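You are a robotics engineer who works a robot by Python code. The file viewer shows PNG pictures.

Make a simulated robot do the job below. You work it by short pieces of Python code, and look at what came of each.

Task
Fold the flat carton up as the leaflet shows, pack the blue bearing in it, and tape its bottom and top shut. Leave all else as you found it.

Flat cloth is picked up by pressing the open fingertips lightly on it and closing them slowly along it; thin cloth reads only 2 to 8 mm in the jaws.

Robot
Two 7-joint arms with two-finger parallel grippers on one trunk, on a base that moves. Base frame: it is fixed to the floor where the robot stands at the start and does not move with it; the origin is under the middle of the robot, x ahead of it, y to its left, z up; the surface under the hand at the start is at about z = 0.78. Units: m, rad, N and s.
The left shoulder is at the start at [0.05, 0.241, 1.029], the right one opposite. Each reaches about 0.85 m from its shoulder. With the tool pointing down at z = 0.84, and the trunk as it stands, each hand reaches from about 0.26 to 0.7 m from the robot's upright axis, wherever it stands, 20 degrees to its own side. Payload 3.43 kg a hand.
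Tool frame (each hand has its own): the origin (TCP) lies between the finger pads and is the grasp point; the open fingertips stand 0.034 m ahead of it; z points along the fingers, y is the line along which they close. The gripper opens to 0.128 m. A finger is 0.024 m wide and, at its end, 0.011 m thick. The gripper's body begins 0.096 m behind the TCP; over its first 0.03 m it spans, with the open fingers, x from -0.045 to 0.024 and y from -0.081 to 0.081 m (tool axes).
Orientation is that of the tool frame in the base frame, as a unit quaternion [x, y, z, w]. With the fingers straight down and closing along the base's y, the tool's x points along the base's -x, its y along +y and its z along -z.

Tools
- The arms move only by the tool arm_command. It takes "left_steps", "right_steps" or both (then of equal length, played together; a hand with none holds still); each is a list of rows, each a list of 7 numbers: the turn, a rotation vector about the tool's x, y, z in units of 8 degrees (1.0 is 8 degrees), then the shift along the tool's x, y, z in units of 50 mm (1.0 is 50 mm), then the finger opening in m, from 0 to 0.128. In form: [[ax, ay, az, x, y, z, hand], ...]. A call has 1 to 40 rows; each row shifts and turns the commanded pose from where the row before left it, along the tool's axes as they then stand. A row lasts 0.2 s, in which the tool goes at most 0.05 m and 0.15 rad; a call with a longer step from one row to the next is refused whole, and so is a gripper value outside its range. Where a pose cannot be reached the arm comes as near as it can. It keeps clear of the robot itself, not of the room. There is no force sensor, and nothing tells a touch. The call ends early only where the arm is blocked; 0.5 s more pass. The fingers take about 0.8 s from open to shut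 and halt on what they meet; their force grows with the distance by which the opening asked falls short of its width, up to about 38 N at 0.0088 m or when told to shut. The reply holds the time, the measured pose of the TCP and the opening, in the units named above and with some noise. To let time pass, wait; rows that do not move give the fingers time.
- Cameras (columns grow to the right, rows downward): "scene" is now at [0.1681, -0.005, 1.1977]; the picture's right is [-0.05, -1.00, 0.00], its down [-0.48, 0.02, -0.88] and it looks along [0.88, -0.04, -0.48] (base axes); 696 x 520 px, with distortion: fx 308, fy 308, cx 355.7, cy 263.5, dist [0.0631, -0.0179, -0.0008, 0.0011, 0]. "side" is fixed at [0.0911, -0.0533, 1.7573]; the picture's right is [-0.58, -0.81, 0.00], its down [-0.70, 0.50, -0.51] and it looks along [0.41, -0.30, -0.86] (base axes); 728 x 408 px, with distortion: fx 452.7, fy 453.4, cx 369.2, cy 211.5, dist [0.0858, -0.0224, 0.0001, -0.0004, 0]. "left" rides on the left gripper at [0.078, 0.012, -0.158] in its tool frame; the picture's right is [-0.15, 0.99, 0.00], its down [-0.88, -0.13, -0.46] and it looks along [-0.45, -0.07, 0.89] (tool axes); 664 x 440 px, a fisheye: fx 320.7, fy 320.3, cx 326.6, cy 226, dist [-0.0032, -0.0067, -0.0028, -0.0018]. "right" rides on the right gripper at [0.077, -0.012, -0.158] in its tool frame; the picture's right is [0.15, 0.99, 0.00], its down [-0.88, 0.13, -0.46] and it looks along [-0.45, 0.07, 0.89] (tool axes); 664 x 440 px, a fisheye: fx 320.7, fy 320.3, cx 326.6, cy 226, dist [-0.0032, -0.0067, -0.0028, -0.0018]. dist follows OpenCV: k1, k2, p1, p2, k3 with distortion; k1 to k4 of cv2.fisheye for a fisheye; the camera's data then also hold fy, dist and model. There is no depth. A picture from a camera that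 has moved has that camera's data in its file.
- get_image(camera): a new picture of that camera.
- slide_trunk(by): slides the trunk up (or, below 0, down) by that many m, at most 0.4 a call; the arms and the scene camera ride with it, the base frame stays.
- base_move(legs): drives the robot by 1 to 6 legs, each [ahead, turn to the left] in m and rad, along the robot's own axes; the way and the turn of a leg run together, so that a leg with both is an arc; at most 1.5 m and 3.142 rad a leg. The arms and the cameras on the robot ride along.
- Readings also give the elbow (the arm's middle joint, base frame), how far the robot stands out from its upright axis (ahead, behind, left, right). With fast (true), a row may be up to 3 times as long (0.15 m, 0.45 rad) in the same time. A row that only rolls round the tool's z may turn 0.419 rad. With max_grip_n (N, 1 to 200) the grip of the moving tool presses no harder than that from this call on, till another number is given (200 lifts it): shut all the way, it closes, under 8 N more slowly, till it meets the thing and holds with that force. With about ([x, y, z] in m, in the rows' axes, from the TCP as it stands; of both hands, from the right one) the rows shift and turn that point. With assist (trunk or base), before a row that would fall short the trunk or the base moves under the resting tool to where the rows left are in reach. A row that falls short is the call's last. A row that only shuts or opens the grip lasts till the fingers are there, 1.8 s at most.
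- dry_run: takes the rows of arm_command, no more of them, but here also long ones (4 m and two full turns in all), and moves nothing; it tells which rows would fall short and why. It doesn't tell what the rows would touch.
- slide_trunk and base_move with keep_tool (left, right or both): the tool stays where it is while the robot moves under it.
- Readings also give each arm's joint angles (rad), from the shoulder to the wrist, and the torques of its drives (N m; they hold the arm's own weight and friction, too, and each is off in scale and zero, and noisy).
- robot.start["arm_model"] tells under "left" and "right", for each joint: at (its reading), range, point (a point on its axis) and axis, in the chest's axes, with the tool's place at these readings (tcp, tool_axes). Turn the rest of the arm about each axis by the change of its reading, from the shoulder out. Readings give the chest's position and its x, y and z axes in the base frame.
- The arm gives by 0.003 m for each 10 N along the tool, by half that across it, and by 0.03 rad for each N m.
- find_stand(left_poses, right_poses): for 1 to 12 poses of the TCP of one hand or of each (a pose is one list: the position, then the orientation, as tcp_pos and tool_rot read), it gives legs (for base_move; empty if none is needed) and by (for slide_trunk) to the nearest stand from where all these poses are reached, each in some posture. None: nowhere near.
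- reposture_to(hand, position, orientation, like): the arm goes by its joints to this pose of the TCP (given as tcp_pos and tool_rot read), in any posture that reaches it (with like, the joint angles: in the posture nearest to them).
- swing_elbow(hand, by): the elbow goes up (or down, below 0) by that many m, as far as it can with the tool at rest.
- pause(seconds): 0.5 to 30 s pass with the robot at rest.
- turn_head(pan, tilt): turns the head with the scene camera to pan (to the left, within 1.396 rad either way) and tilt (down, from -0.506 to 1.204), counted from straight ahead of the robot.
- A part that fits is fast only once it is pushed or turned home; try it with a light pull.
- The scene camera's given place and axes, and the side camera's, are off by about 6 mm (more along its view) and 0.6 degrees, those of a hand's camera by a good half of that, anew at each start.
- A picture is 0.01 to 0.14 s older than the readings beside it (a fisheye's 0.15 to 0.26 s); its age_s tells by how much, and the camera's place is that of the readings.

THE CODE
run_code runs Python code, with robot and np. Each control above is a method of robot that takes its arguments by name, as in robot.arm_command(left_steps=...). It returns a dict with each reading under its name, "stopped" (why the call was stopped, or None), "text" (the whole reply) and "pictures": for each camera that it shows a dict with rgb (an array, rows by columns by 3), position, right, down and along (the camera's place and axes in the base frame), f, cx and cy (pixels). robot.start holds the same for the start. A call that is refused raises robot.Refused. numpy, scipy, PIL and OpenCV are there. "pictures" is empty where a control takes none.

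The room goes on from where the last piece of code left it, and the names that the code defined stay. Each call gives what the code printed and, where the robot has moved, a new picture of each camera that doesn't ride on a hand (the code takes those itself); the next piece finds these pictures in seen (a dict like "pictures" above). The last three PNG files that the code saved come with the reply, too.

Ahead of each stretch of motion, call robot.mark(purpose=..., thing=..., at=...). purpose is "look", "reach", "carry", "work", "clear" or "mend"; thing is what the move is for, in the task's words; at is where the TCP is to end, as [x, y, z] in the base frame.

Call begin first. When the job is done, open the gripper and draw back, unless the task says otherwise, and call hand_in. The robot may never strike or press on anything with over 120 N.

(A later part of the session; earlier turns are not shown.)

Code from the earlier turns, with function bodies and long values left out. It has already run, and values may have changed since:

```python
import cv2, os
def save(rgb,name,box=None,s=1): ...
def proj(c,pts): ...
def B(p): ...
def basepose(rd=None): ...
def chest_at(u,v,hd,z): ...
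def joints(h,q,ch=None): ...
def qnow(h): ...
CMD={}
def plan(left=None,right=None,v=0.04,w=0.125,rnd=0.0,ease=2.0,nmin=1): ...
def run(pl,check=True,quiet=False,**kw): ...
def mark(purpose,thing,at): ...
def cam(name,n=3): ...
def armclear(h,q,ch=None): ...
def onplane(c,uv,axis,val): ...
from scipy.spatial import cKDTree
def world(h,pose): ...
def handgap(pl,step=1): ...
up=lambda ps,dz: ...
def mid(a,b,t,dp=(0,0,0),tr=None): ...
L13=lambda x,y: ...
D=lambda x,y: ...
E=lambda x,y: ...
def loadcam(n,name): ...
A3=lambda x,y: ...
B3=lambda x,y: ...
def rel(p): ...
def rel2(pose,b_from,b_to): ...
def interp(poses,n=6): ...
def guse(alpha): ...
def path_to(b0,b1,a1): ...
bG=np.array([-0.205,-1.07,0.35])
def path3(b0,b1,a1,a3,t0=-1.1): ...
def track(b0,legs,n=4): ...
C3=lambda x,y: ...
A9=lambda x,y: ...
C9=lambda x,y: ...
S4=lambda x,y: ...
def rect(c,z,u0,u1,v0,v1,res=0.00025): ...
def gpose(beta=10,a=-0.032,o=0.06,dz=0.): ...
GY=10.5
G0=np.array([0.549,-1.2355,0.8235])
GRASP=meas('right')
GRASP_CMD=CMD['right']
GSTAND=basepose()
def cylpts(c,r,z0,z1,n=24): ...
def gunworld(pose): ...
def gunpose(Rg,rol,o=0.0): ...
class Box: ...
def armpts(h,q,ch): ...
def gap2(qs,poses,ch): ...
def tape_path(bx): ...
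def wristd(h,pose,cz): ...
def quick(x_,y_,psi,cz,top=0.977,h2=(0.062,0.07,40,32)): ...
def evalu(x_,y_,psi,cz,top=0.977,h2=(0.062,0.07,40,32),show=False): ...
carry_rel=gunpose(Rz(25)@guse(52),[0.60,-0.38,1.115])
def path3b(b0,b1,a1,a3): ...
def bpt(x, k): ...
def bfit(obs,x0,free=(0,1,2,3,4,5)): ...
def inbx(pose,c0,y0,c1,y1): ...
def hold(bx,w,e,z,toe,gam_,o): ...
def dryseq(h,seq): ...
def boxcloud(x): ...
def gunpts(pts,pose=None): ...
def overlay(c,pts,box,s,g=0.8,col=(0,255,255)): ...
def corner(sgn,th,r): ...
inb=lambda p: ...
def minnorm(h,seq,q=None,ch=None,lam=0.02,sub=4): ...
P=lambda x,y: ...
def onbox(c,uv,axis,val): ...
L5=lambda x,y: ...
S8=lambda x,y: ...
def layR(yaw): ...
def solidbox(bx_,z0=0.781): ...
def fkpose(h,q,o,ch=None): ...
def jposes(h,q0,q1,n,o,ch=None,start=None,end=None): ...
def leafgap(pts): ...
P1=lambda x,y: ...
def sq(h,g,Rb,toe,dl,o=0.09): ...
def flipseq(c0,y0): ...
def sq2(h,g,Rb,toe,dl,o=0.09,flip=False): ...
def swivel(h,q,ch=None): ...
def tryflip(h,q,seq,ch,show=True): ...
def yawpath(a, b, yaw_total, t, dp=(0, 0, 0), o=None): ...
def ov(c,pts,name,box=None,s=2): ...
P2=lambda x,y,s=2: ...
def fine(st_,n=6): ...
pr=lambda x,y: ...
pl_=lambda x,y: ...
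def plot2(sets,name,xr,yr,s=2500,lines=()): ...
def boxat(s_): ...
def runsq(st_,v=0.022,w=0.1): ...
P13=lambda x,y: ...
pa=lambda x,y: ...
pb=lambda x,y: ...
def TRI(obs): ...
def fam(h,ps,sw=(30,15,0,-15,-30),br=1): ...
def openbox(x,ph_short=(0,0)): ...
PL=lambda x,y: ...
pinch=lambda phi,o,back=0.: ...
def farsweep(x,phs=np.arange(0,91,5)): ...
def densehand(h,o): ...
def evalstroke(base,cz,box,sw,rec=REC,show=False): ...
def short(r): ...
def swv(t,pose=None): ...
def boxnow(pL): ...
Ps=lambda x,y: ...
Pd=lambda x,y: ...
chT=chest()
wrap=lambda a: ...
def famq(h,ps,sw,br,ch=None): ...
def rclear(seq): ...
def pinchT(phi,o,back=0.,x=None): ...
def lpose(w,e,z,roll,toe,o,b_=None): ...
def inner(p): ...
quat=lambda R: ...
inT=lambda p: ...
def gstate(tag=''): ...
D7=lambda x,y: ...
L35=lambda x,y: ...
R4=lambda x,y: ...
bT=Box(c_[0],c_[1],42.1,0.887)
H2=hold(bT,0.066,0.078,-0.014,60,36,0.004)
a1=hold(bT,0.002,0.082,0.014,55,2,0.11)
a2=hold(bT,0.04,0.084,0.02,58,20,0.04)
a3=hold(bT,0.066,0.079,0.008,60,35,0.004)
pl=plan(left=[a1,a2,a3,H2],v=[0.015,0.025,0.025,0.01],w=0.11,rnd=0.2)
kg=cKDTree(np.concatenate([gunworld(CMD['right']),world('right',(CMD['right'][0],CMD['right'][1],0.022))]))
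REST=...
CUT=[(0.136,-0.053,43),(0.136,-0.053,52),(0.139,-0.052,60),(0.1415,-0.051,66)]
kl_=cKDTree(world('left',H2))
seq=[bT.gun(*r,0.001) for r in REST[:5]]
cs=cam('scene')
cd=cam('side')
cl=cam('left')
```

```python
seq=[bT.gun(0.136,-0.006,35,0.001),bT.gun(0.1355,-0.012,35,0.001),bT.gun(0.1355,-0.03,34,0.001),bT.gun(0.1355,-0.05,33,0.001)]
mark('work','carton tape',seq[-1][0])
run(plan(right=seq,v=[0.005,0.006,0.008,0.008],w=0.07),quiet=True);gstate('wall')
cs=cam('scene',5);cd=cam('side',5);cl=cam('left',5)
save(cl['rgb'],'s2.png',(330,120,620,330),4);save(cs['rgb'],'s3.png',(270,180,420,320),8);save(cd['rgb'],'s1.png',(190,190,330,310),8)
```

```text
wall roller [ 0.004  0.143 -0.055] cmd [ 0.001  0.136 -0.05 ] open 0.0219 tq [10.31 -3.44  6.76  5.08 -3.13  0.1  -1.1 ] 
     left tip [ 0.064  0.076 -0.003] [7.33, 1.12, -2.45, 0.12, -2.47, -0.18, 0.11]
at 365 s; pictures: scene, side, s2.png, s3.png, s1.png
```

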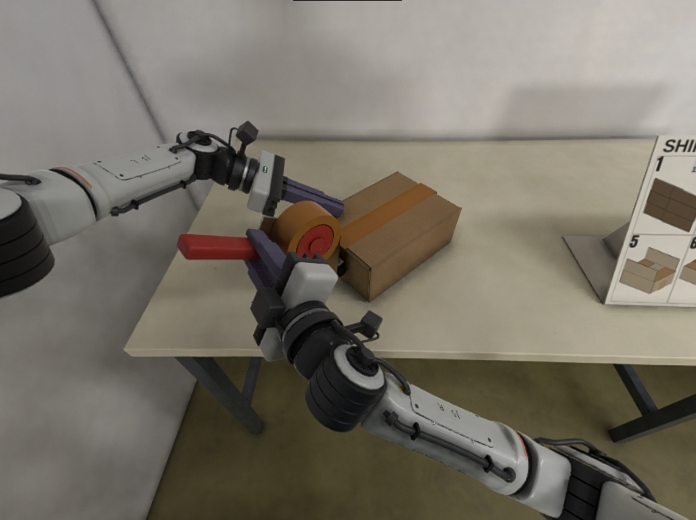

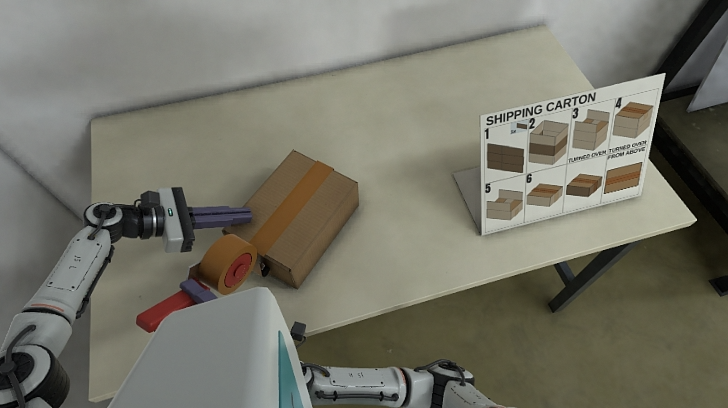

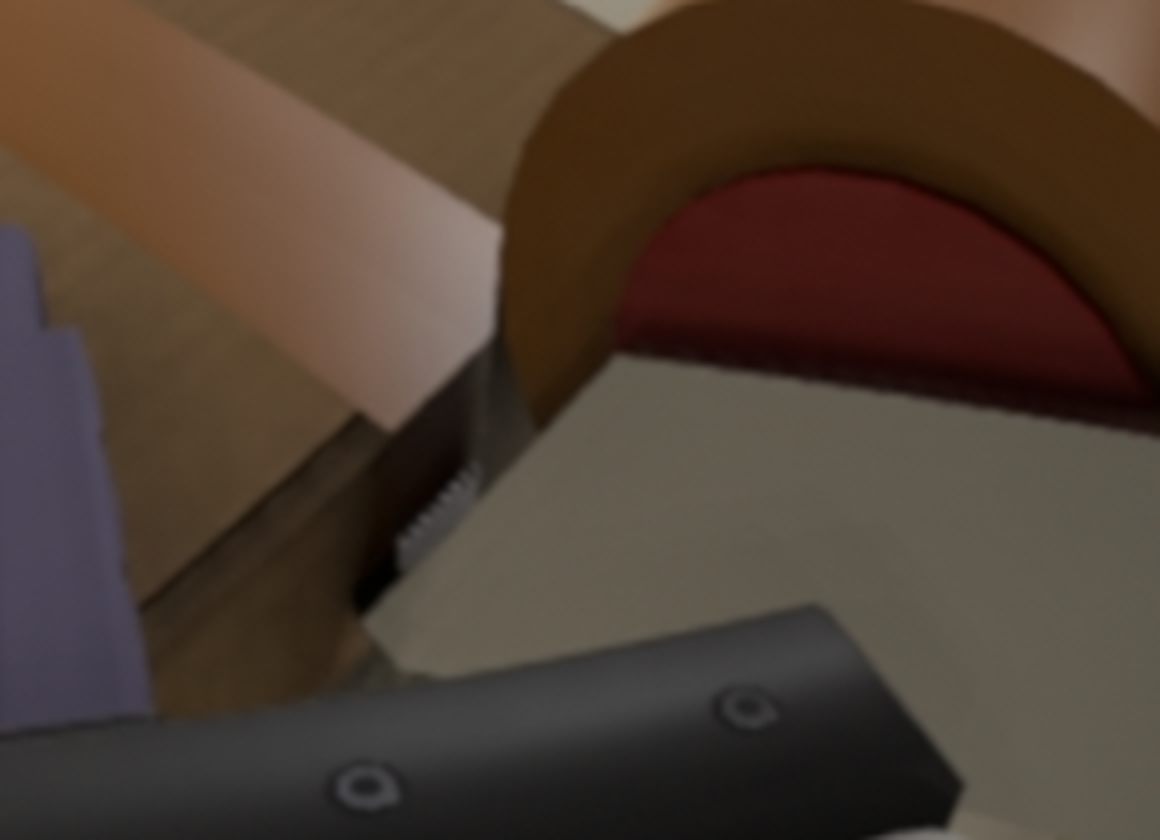

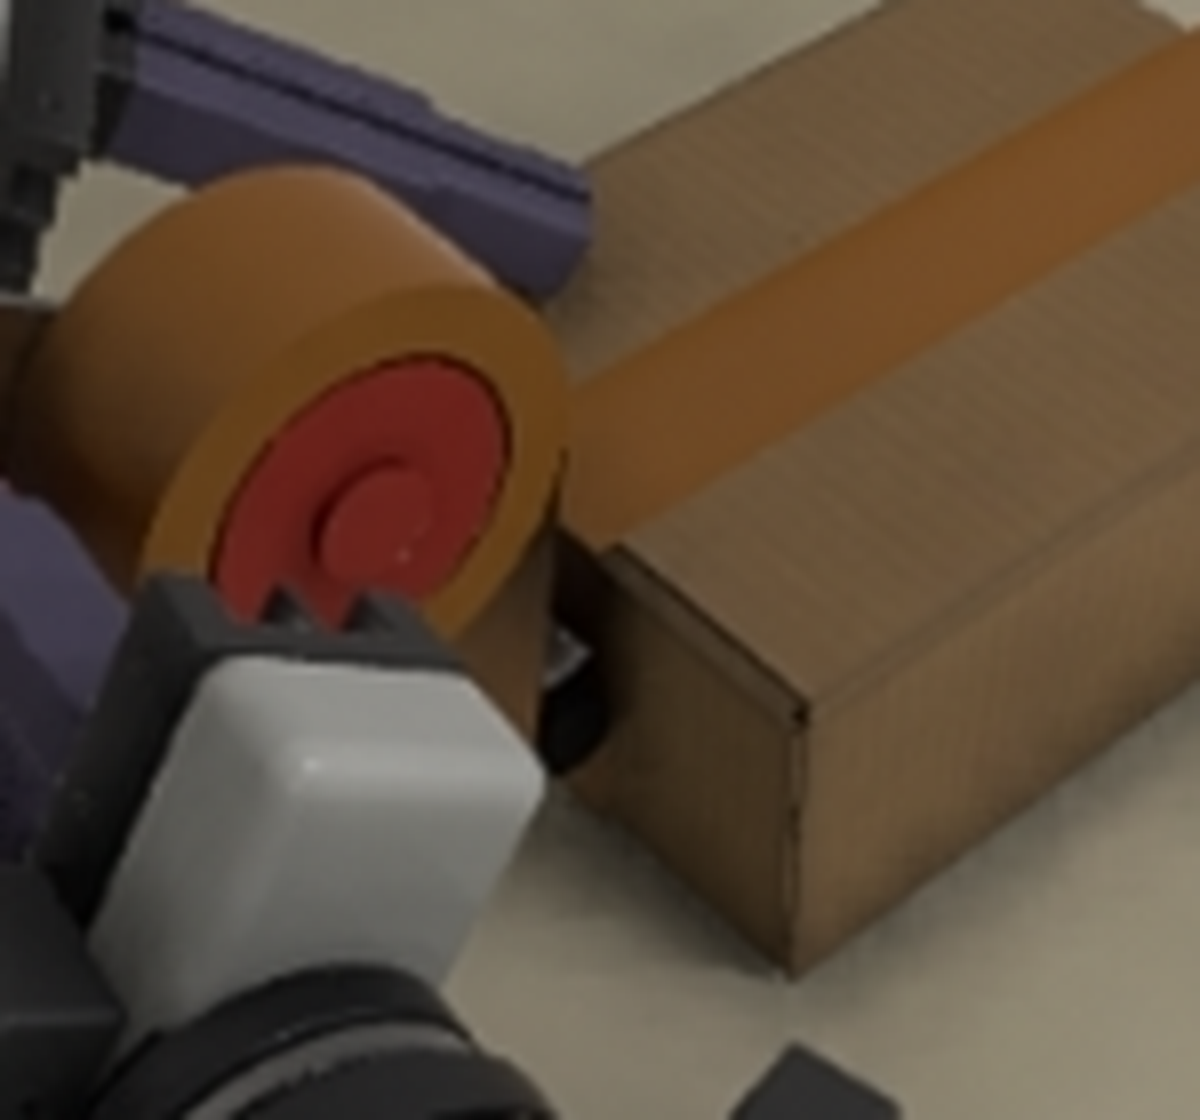

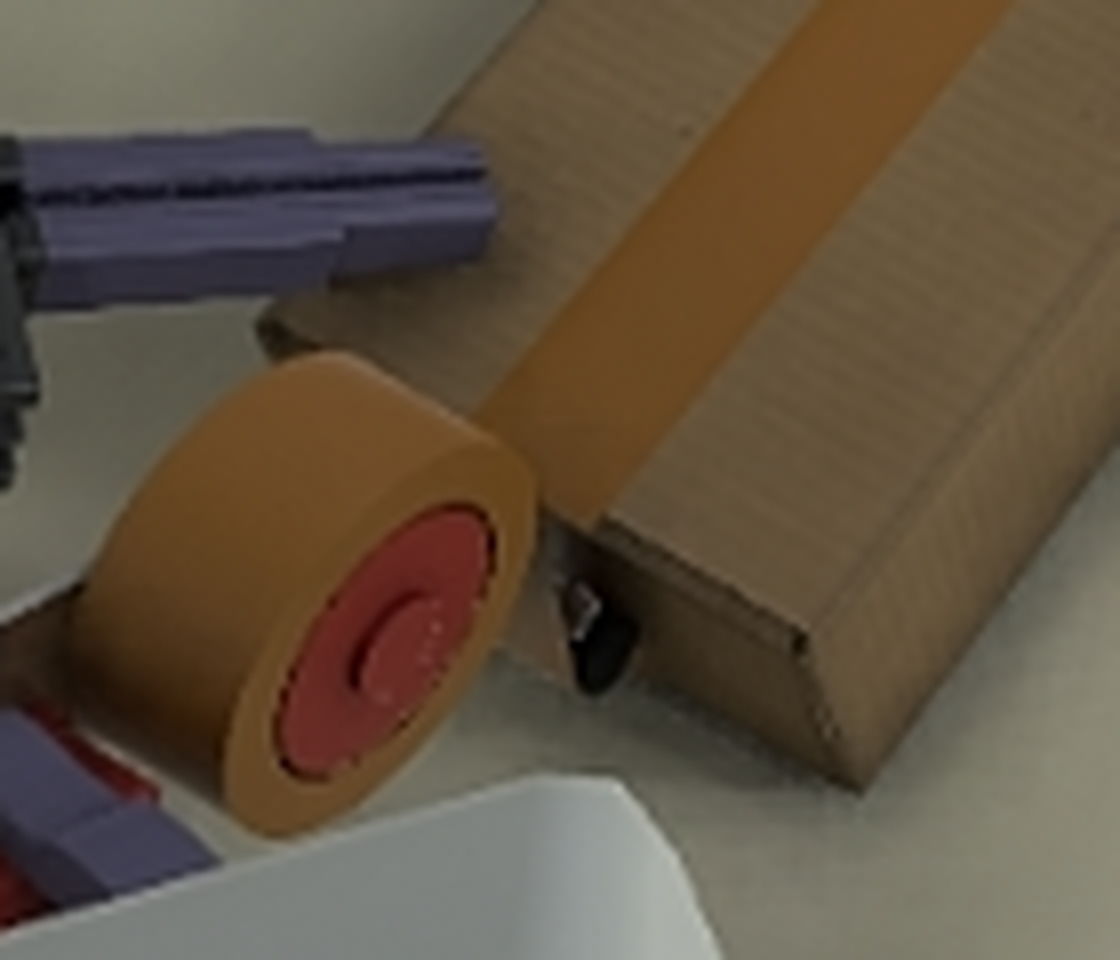

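```python
CUT=[(0.136,-0.052,43),(0.136,-0.052,52),(0.139,-0.052,60),(0.1415,-0.051,66)]
seq=[bT.gun(*r,0.0) for r in CUT]
mark('work','carton tape',seq[-1][0])
run(plan(right=seq,v=0.016,w=0.07),quiet=True);gstate('cut')
cl_cut=cam('left')
seq=[bT.gun(0.158,-0.05,62),bT.gun(0.175,-0.046,54)]
mark('clear','carton tape',seq[-1][0])
run(plan(right=seq,v=0.016,w=0.07),quiet=True);gstate('off')
cs=cam('scene',5);cd=cam('side',5);cl=cam('left',5)
save(np.concatenate([cl_cut['rgb'][100:340,330:640],cl['rgb'][100:340,330:640]],1),'s2.png',None,2.5);save(cs['rgb'],'s3.png',(250,160,420,320),7);save(cd['rgb'],'s1.png',(170,190,330,320),7)
```

```text
cut roller [ 0.002  0.154 -0.05 ] cmd [-0.     0.141 -0.051] open 0.022 tq [10.66  1.48  7.38  2.35 -2.99  0.07 -1.11] 
     left tip [ 0.064  0.076 -0.003] [7.57, 1.32, -2.43, 0.32, -2.42, -0.16, 0.16]
off roller [-0.001  0.175 -0.046] cmd [ 0.     0.175 -0.046] open 0.0217 tq [ 9.5  -6.47  3.79  6.05 -1.39  1.83 -0.17] 
     left tip [ 0.064  0.075 -0.003] [7.16, 1.22, -2.56, 0.15, -2.53, -0.17, 0.15]
at 369 s; pictures: scene, side, s2.png, s3.png, s1.png
```

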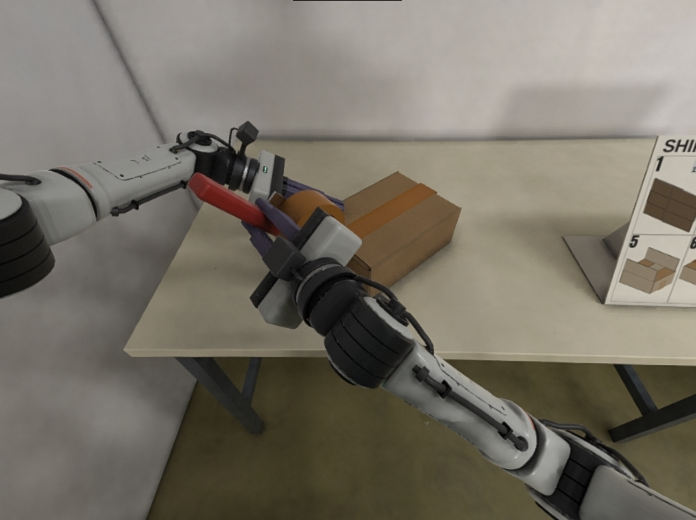

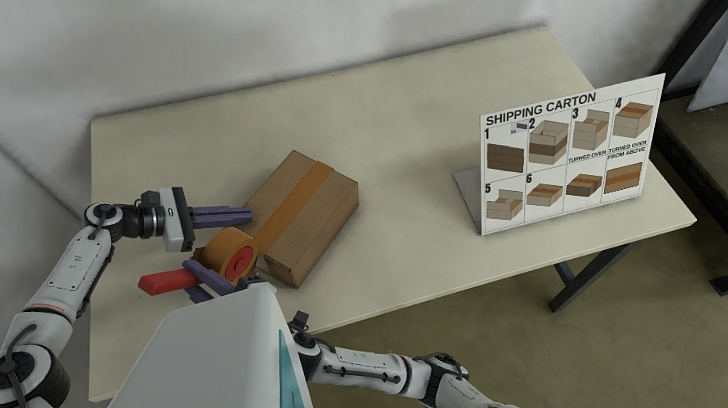

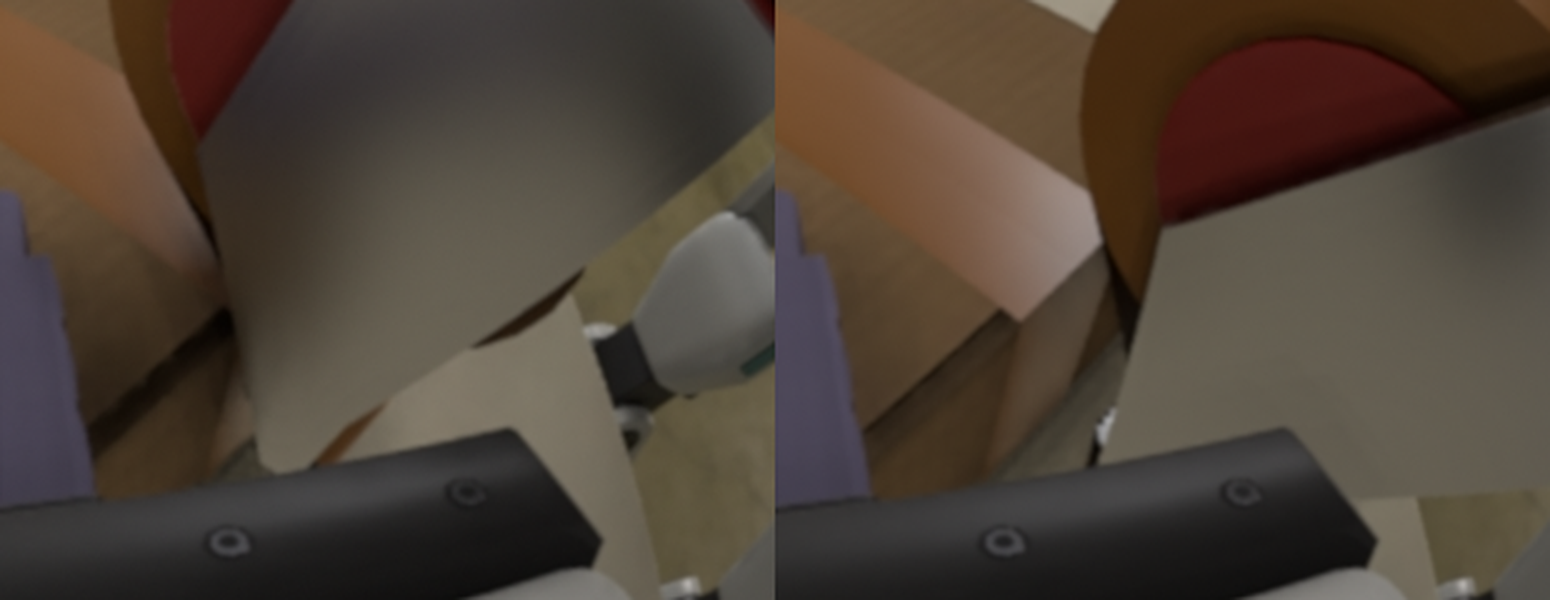

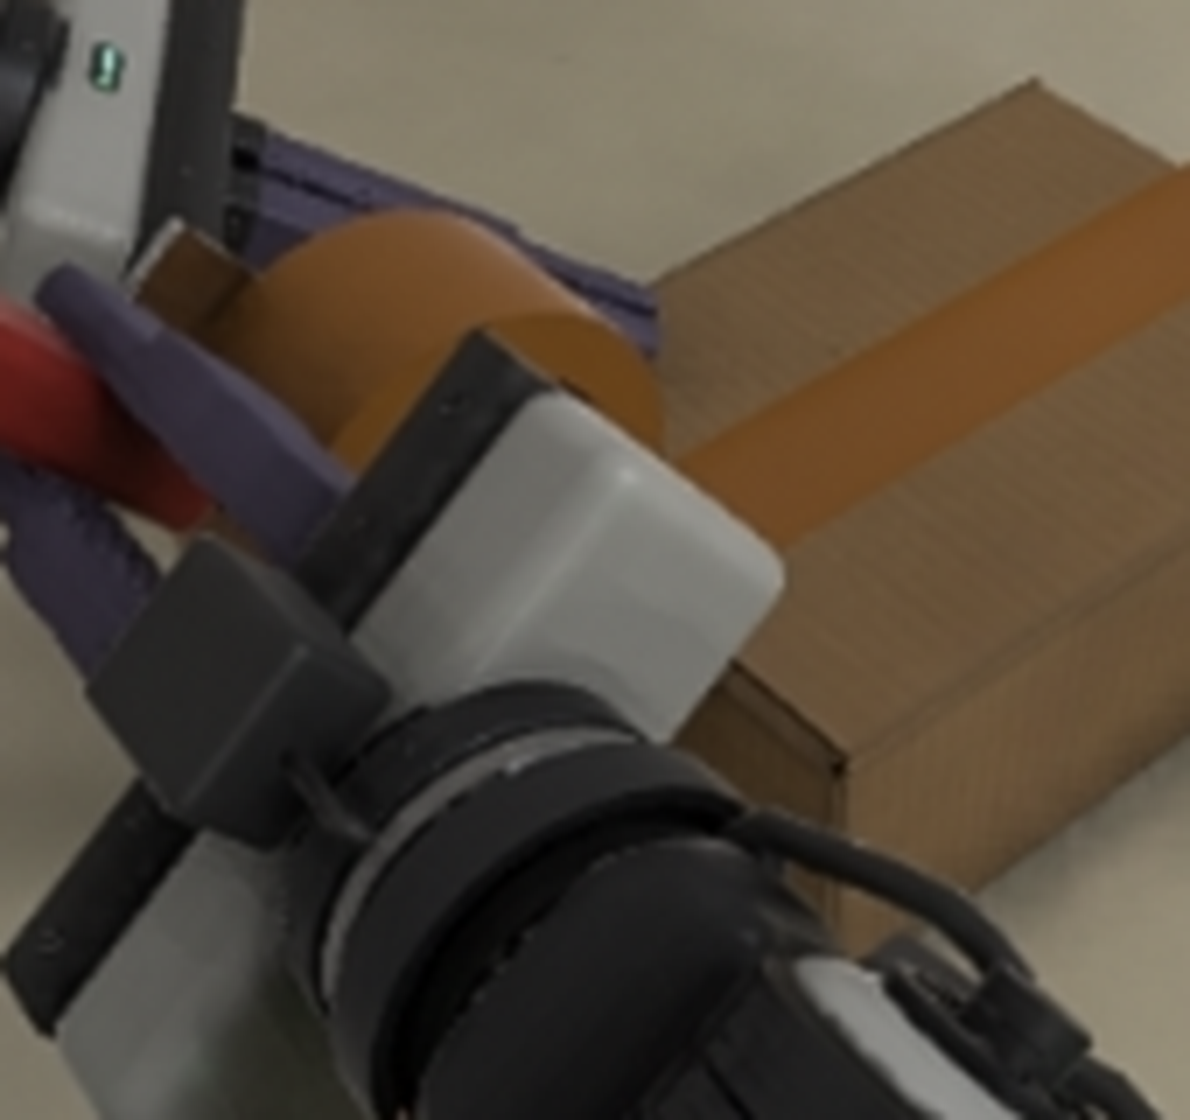

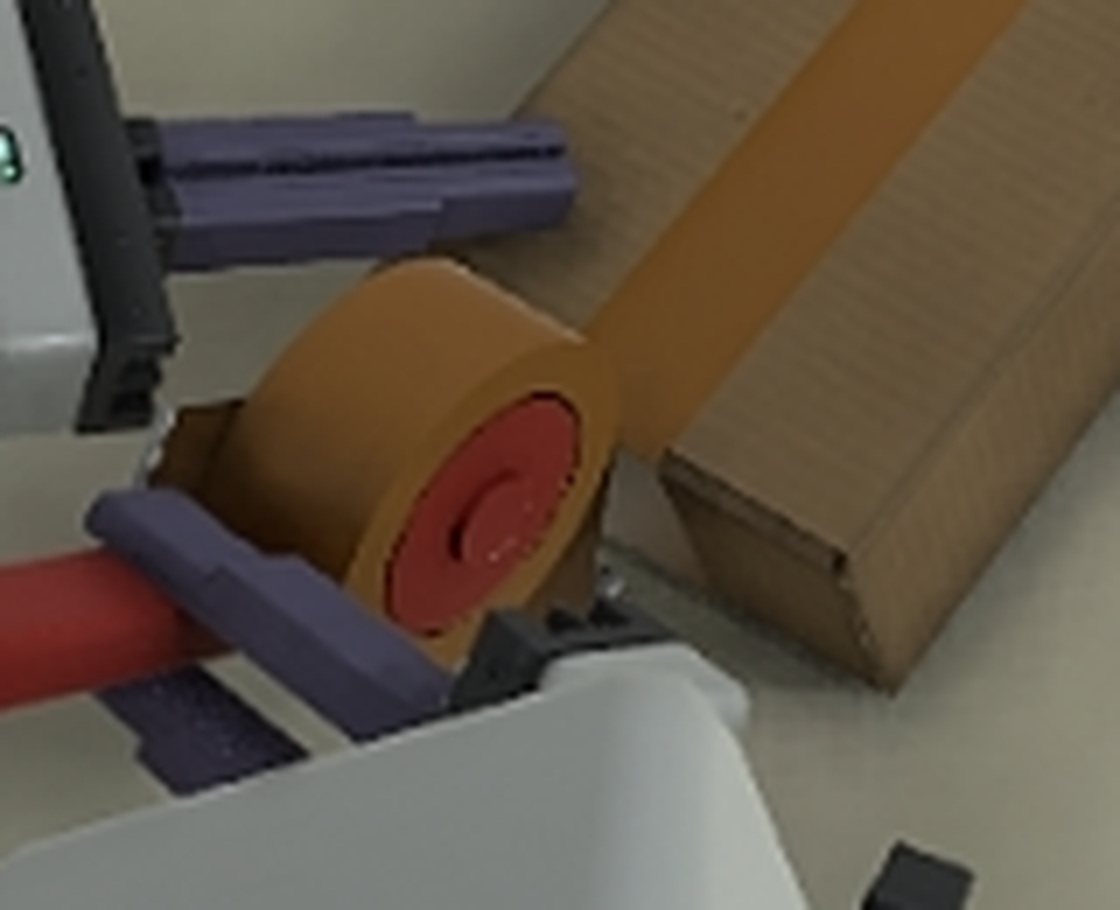

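```python
print('carry_rel',carry_rel);print('GRASP',GRASP);print('CMD',GRASP_CMD);print(bG,GSTAND,GY,G0)
print(qnow('right'),qnow('left'),basepose())
print(path3(basepose(),bG,-0.25,0.15))
```

```text
carry_rel (array([ 0.548, -0.301,  1.29 ]), array([[ 0.096, -0.334,  0.938],
       [-0.623,  0.715,  0.318],
       [-0.776, -0.615, -0.139]]), 0.0)
GRASP (array([ 0.517, -1.24 ,  0.824]), array([[ 0.968,  0.181,  0.173],
       [ 0.179, -0.983,  0.031],
       [ 0.176,  0.001, -0.984]]))
CMD (array([ 0.516, -1.242,  0.824]), array([[ 0.968,  0.182,  0.171],
       [ 0.179, -0.983,  0.032],
       [ 0.174, -0.   , -0.985]]), 0.0)
[-0.205 -1.07   0.35 ] [-0.209 -1.065  0.322] 10.5 [ 0.549 -1.236  0.824]
[ 0.45   0.049 -0.995  2.107 -0.281 -1.038 -0.033] [ 1.415  0.365 -1.777  0.663 -0.298  1.11  -1.648] [-0.4   -0.412  0.024]
[[-0.25, -1.2473068587638811], [0.7796939030446841, 0.0], [0.15, 1.5732036423809699]]
at 369 s; pictures: none, as the robot has not moved
```

```python
cL=CMD['left'];cR=CMD['right']
Lr1=hold(bT,0.072,0.088,0.03,60,36,0.02);Lr2=(np.array([0.19,-0.235,1.065]),cL[1],0.09)
carryP=(np.array([0.25,-0.755,1.05]),layR(-6),0.0)
kbT=cKDTree(solidbox(bT));qa=qnow('right')
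for lift in(None,bT.gun(0.175,0.05,54)):
  q0=qa if lift is None else minnorm('right',[cR,lift],sub=6)[-1][0]
  for sw in(25,5):
    qb=famq('right',carryP,sw,1,chT);js=jposes('right',q0,qb,12,0.0)
    o=minnorm('right',[cR if lift is None else lift]+js,q0,sub=3);qe=o[-1][0]
    kl_=cKDTree(world('left',Lr2))
    print(np.round(qb,2),'->',np.round(qe,2),round(swivel('right',qe)),rclear(js),'left',round(min(kl_.query(np.r_[gunworld(p),world('right',p[:2]+(0.022,))])[0].min() for p in js),3))
    print('   ',np.round([p[0] for p in js[::2]],3).tolist())
```

```text
[ 2.01  0.53 -2.13  0.78 -1.13  1.46  0.29] -> [ 2.13  0.42 -2.57  0.78 -0.73  1.33  0.19] 49 {'leaf': np.float64(0.1), 'box': np.float64(0.001), 'table': np.float64(0.083)} left 0.002
    [[0.066, -0.243, 1.039], [0.067, -0.192, 1.041], [0.084, -0.191, 0.991], [0.144, -0.269, 0.929], [0.226, -0.433, 0.918], [0.265, -0.649, 0.99]]
[ 1.86  0.57 -1.73  0.78 -1.46  1.58  0.32] -> [ 2.1   0.46 -2.43  0.78 -0.86  1.36  0.23] 41 {'leaf': np.float64(0.1), 'box': np.float64(0.006), 'table': np.float64(0.097)} left 0.001
    [[0.078, -0.255, 1.046], [0.093, -0.217, 1.07], [0.112, -0.211, 1.038], [0.166, -0.278, 0.978], [0.241, -0.434, 0.953], [0.27, -0.649, 1.002]]
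[ 2.01  0.53 -2.13  0.78 -1.13  1.46  0.29] -> [ 2.13  0.42 -2.57  0.78 -0.72  1.33  0.19] 49 {'leaf': np.float64(0.1), 'box': np.float64(0.022), 'table': np.float64(0.13)} left 0.001
    [[0.072, -0.244, 1.139], [0.078, -0.186, 1.152], [0.093, -0.166, 1.102], [0.151, -0.227, 1.018], [0.235, -0.394, 0.968], [0.271, -0.634, 1.004]]
[ 1.86  0.57 -1.73  0.78 -1.46  1.58  0.32] -> [ 2.13  0.42 -2.56  0.78 -0.74  1.33  0.19] 48 {'leaf': np.float64(0.1), 'box': np.float64(0.055), 'table': np.float64(0.163)} left 0.003
    [[0.084, -0.257, 1.147], [0.103, -0.216, 1.185], [0.117, -0.194, 1.156], [0.168, -0.24, 1.075], [0.247, -0.395, 1.009], [0.276, -0.634, 1.018]]
at 369 s; pictures: none, as the robot has not moved
```

```python
lf=bT.gun(0.172,0.02,52);lf2=bT.gun(0.13,0.075,54)
def cpath(dz=0.03):
    return [lf,lf2,mid(lf2,carryP,0.33,(0.02,0,dz),0.25),mid(lf2,carryP,0.7,(0.025,0,dz),0.65),carryP]
seq=cpath();o=minnorm('right',[cR]+seq,sub=6)
for q,e in o[5::6]: print(np.round(q,2),round(e,4),round(swivel('right',q)),joints('right',q)[3],round(armclear('right',q),3))
print(rclear(interp([cR]+seq,4)[1:]))
for sw in(-30,-10,10,25,35): print(sw,np.round(famq('right',carryP,sw,-1,chT),2))
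chG=chest_at(GSTAND[0],GSTAND[1],GSTAND[2],1.23)
for sw in(0,15,25,35):
    q=famq('right',GRASP_CMD,sw,-1,chG);print('grasp',sw,np.round(q,2),round(armclear('right',q,chG),3))
print(dryseq('right',seq)[:400])
```

```text
[ 0.59 -0.04 -0.95  2.15 -0.19 -1.23 -0.12] 0.0 -64 [-0.167 -0.62   0.899] 0.391
[ 0.74 -0.03 -0.76  2.16  0.05 -1.33 -0.18] 0.0 -63 [-0.129 -0.624  0.93 ] 0.374
[ 0.99  0.43 -0.44  1.92  1.04 -1.35 -0.88] 0.0 -54 [-0.097 -0.769  1.008] 0.302
[ 1.43  0.53 -0.64  1.12  1.33 -1.78 -2.03] 0.0 -48 [-0.071 -0.793  1.127] 0.287
[ 1.59  0.51 -0.97  0.77  1.06 -1.83 -2.87] 0.0 -33 [-0.066 -0.784  1.167] 0.263
{'leaf': np.float64(0.102), 'box': np.float64(0.025), 'table': np.float64(0.065)}
-30 [ 1.61  0.53 -1.02  0.78  1.11 -1.81 -2.86]
-10 [ 1.75  0.57 -1.42  0.78  1.44 -1.68 -2.82]
10 [ 1.9   0.57 -1.83  0.78  1.77 -1.55 -2.82]
25 [ 2.01  0.53 -2.13  0.78  2.01 -1.45 -2.86]
35 [ 2.07  0.49 -2.32  0.78  2.18 -1.4  -2.89]
grasp 0 [-1.91  2.55  1.66  0.69  1.42 -1.12 -2.89] 0.081
grasp 15 [-1.81  2.55  1.36  0.69  1.67 -1.03 -2.89] 0.096
grasp 25 [-1.74  2.57  1.16  0.69  1.84 -0.97 -2.9 ] 0.105
grasp 35 [-1.68  2.6   0.96  0.69  2.02 -0.92 -2.93] 0.114
every row is in reach
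at 369 s; pictures: scene, side
```

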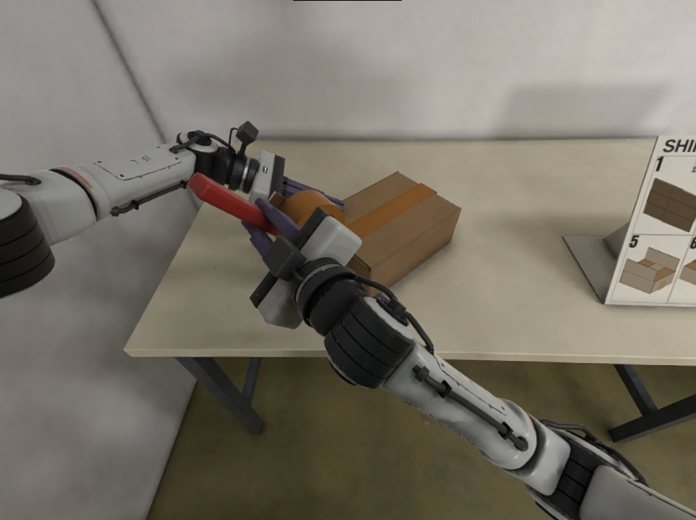

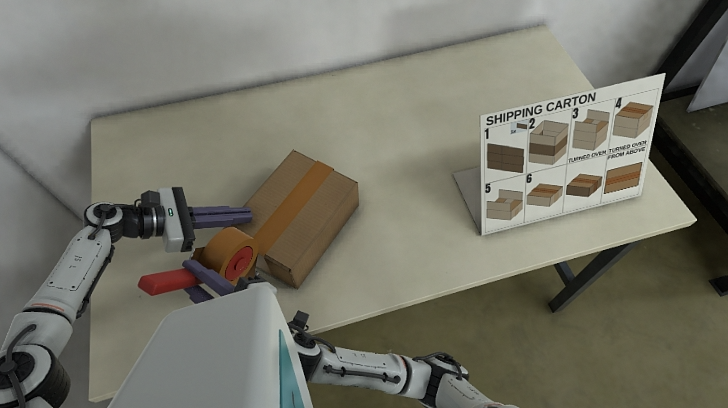

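```python
pl=plan(left=[cL,Lr1,mid(Lr1,Lr2,0.6),Lr2,Lr2],right=seq,v=0.036,w=0.12,rnd=0.4)
gaps=[cKDTree(world('left',a)).query(np.r_[gunworld(b),world('right',b[:2]+(0.022,))])[0].min() for a,b in zip(pl['left'],pl['right'])]
print(len(pl['left']),np.round(gaps,3))
assert min(gaps)>0.02
mark('carry','tape gun',carryP[0])
run(pl)
cs=cam('scene',5);cd=cam('side',5);cr=cam('right',7);cl=cam('left',5)
save(cr['rgb'],'s1.png',(40,0,320,240),5);save(cs['rgb'],'s2.png',(280,130,580,320),4.5);save(cl['rgb'],'s3.png',None,2)
```

```text
24 [0.028 0.032 0.029 0.039 0.029 0.047 0.084 0.116 0.146 0.161 0.177 0.185 0.197 0.213 0.233 0.258 0.284 0.309 0.335 0.362 0.381 0.39  0.399 0.404]
left p [ 0.191 -0.235  1.063] err mm [ 0.5  0.2 -1.8] rot [-0.1  0.3 -0. ] open 0.0901 
   q [1.778, 0.752, -1.857, 1.08, -0.337, 1.211, -1.415] elbow [-0.121  0.036  1.192] tq [14.82, -1.0, 5.86, -0.29, 0.93, -0.1, 0.12]
right p [ 0.251 -0.756  1.047] err mm [ 0.8 -0.9 -2.7] rot [ 0.1  0.  -0.3] open 0.0217 
   q [1.578, 0.52, -0.953, 0.792, 1.058, -1.836, -2.859] elbow [-0.068 -0.784  1.164] tq [17.98, 0.04, 5.51, 3.36, -0.1, 0.6, 0.0]
t 375.5 chest [-0.4   -0.412  1.149]
at 376 s; pictures: scene, side, s1.png, s2.png, s3.png
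```

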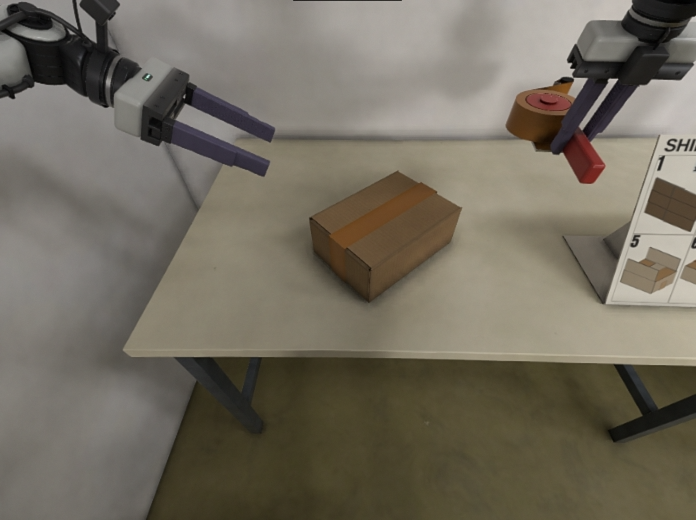

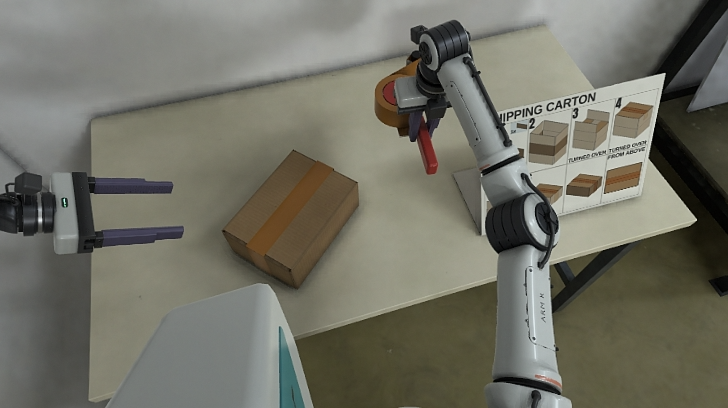

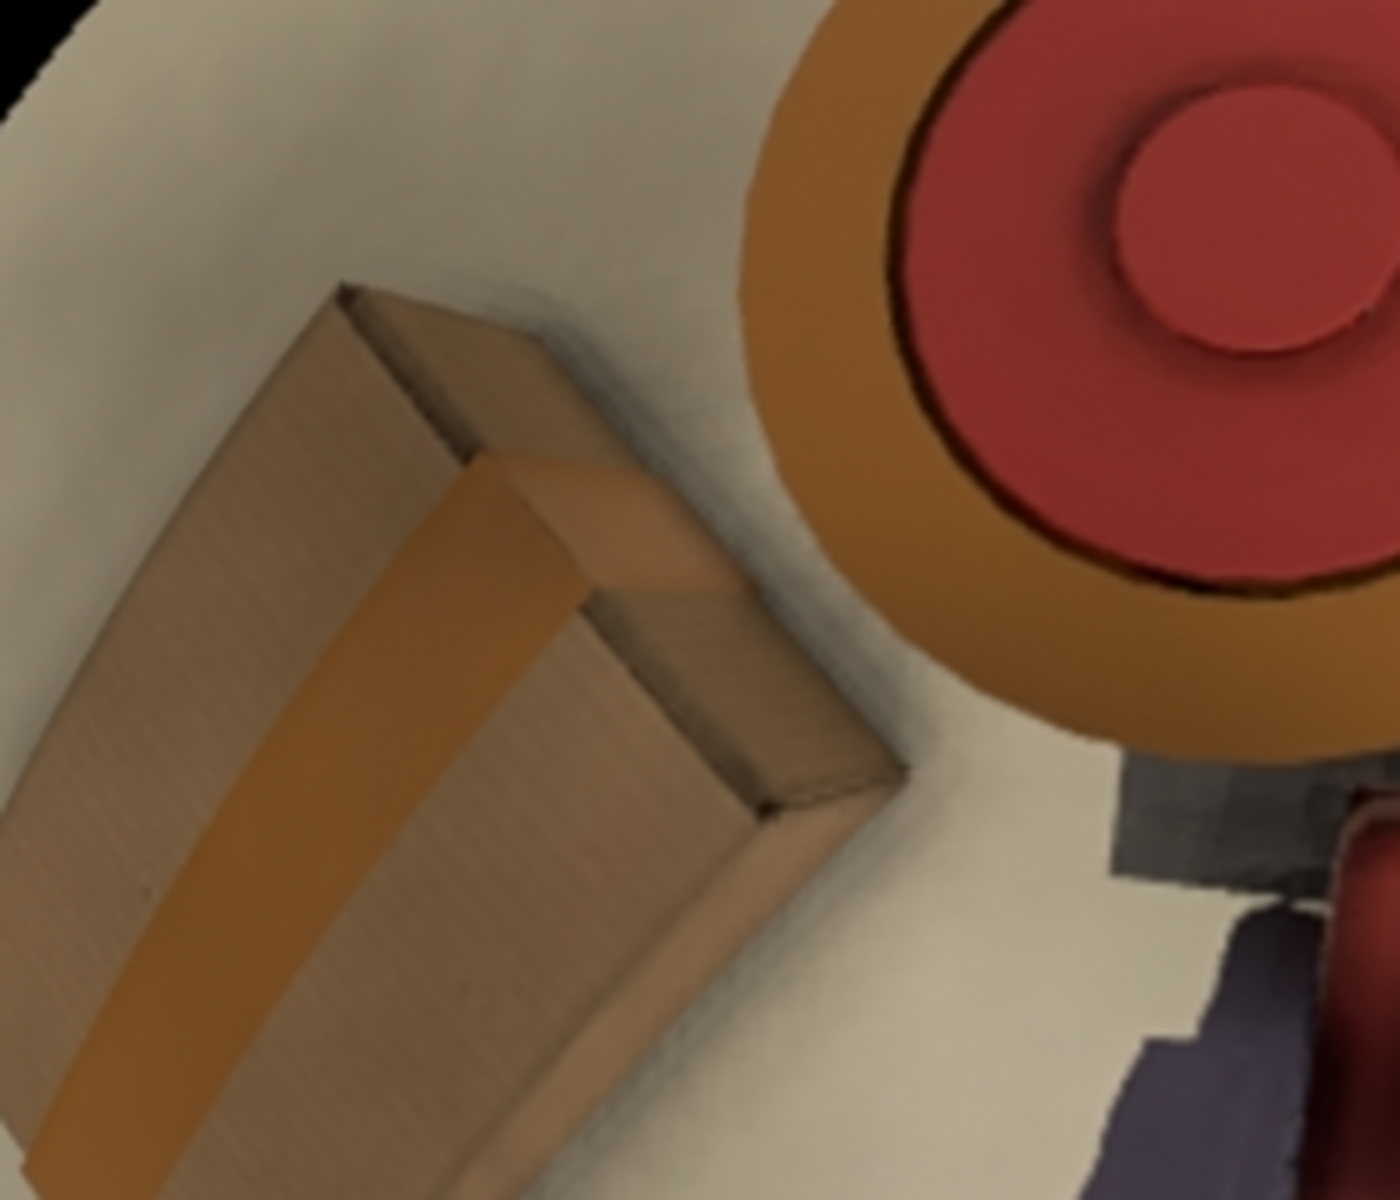

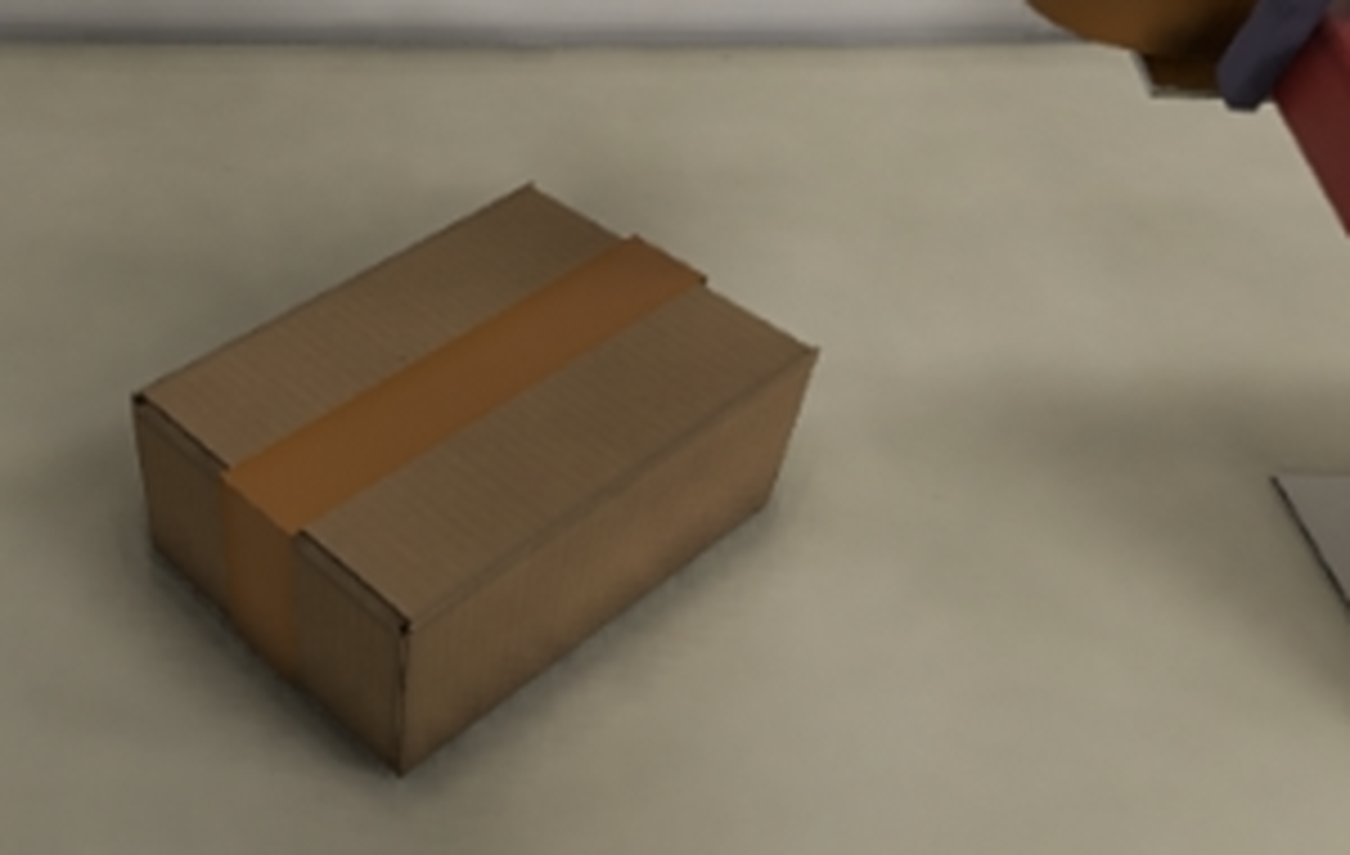

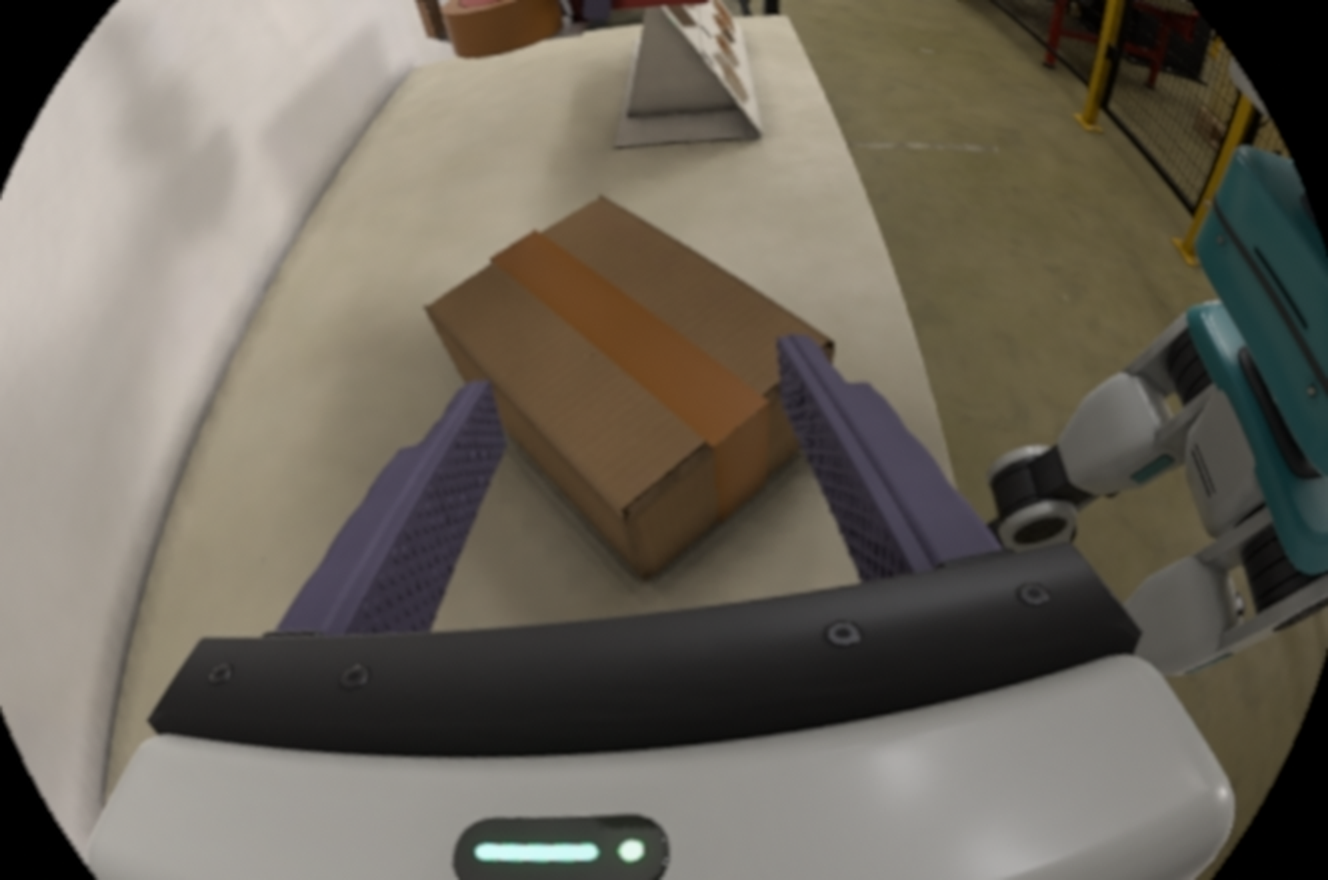

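```python
cr9=cam('right',15)
R5=lambda x,y:P2(x,y,5)+[40,0]
src=np.float32([R5(352,287),R5(772,812),R5(909,772),R5(541,338)])
print([np.round(inT(onplane(cr9,p,2,z)),4) for p,z in zip(src,(0.884,0.884,0.781,0.781))])
ws=np.linspace(0.10,-0.10,400);zs=np.linspace(0.012,-0.125,274)
def wallimg(c,e):
    P_=np.array([B(bT.p(w,e,z)) for z in zs for w in ws]);uv=proj(c,P_).reshape(len(zs),len(ws),2).astype(np.float32)
    return cv2.remap(c['rgb'].astype(np.float32),uv[...,0],uv[...,1],cv2.INTER_CUBIC)
e_=np.mean([inT(onplane(cr9,p,2,z))[1] for p,z in zip(src,(0.884,0.884,0.781,0.781))]);print(e_)
a=wallimg(cr9,e_);b=wallimg(cs,0.131)
sat=lambda im:np.repeat(np.clip((im[...,0]/np.maximum(im[...,2],1)-1)*160,0,255)[...,None],3,2)
save(np.clip(np.concatenate([np.concatenate([a*1.5,sat(a)],1),np.concatenate([b*1.5,sat(b)],1)],0),0,255),'s1.png',None,1.8)
for z_i in range(20,274,10): print(round(zs[z_i],3),np.round((a[z_i,175:225,0]/a[z_i,175:225,2]).mean(),2),np.round((a[z_i,90:130,0]/a[z_i,90:130,2]).mean(),2),np.round((a[z_i,270:310,0]/a[z_i,270:310,2]).mean(),2))
```

```text
[array([ 0.088, -0.135, -0.003]), array([-0.09 , -0.132, -0.003]), array([-0.09 , -0.132, -0.106]), array([ 0.091, -0.134, -0.106])]
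-0.1333405139335225
0.002 3.11 2.1 1.81
-0.003 2.99 1.88 1.81
-0.008 2.81 1.93 1.83
-0.013 2.34 1.91 1.87
-0.018 2.36 1.92 1.92
-0.023 2.37 1.99 1.96
-0.028 2.37 2.01 1.99
-0.033 2.37 2.02 2.0
-0.038 2.37 2.02 2.0
-0.043 2.37 2.0 2.01
-0.048 2.37 2.0 2.02
-0.053 2.36 2.0 2.02
-0.058 2.35 1.98 2.02
-0.063 2.33 1.98 2.02
-0.068 2.31 1.97 2.02
-0.073 2.27 1.96 2.02
-0.078 2.24 1.96 2.01
-0.083 2.2 1.96 2.01
-0.088 2.15 1.97 2.01
-0.093 2.12 1.94 1.99
-0.098 2.11 1.88 1.94
-0.103 2.1 1.74 1.71
-0.108 1.99 1.52 1.43
-0.113 1.69 1.38 1.33
-0.118 1.45 1.33 1.31
-0.123 1.34 1.31 1.3
at 376 s; pictures: s1.png
```

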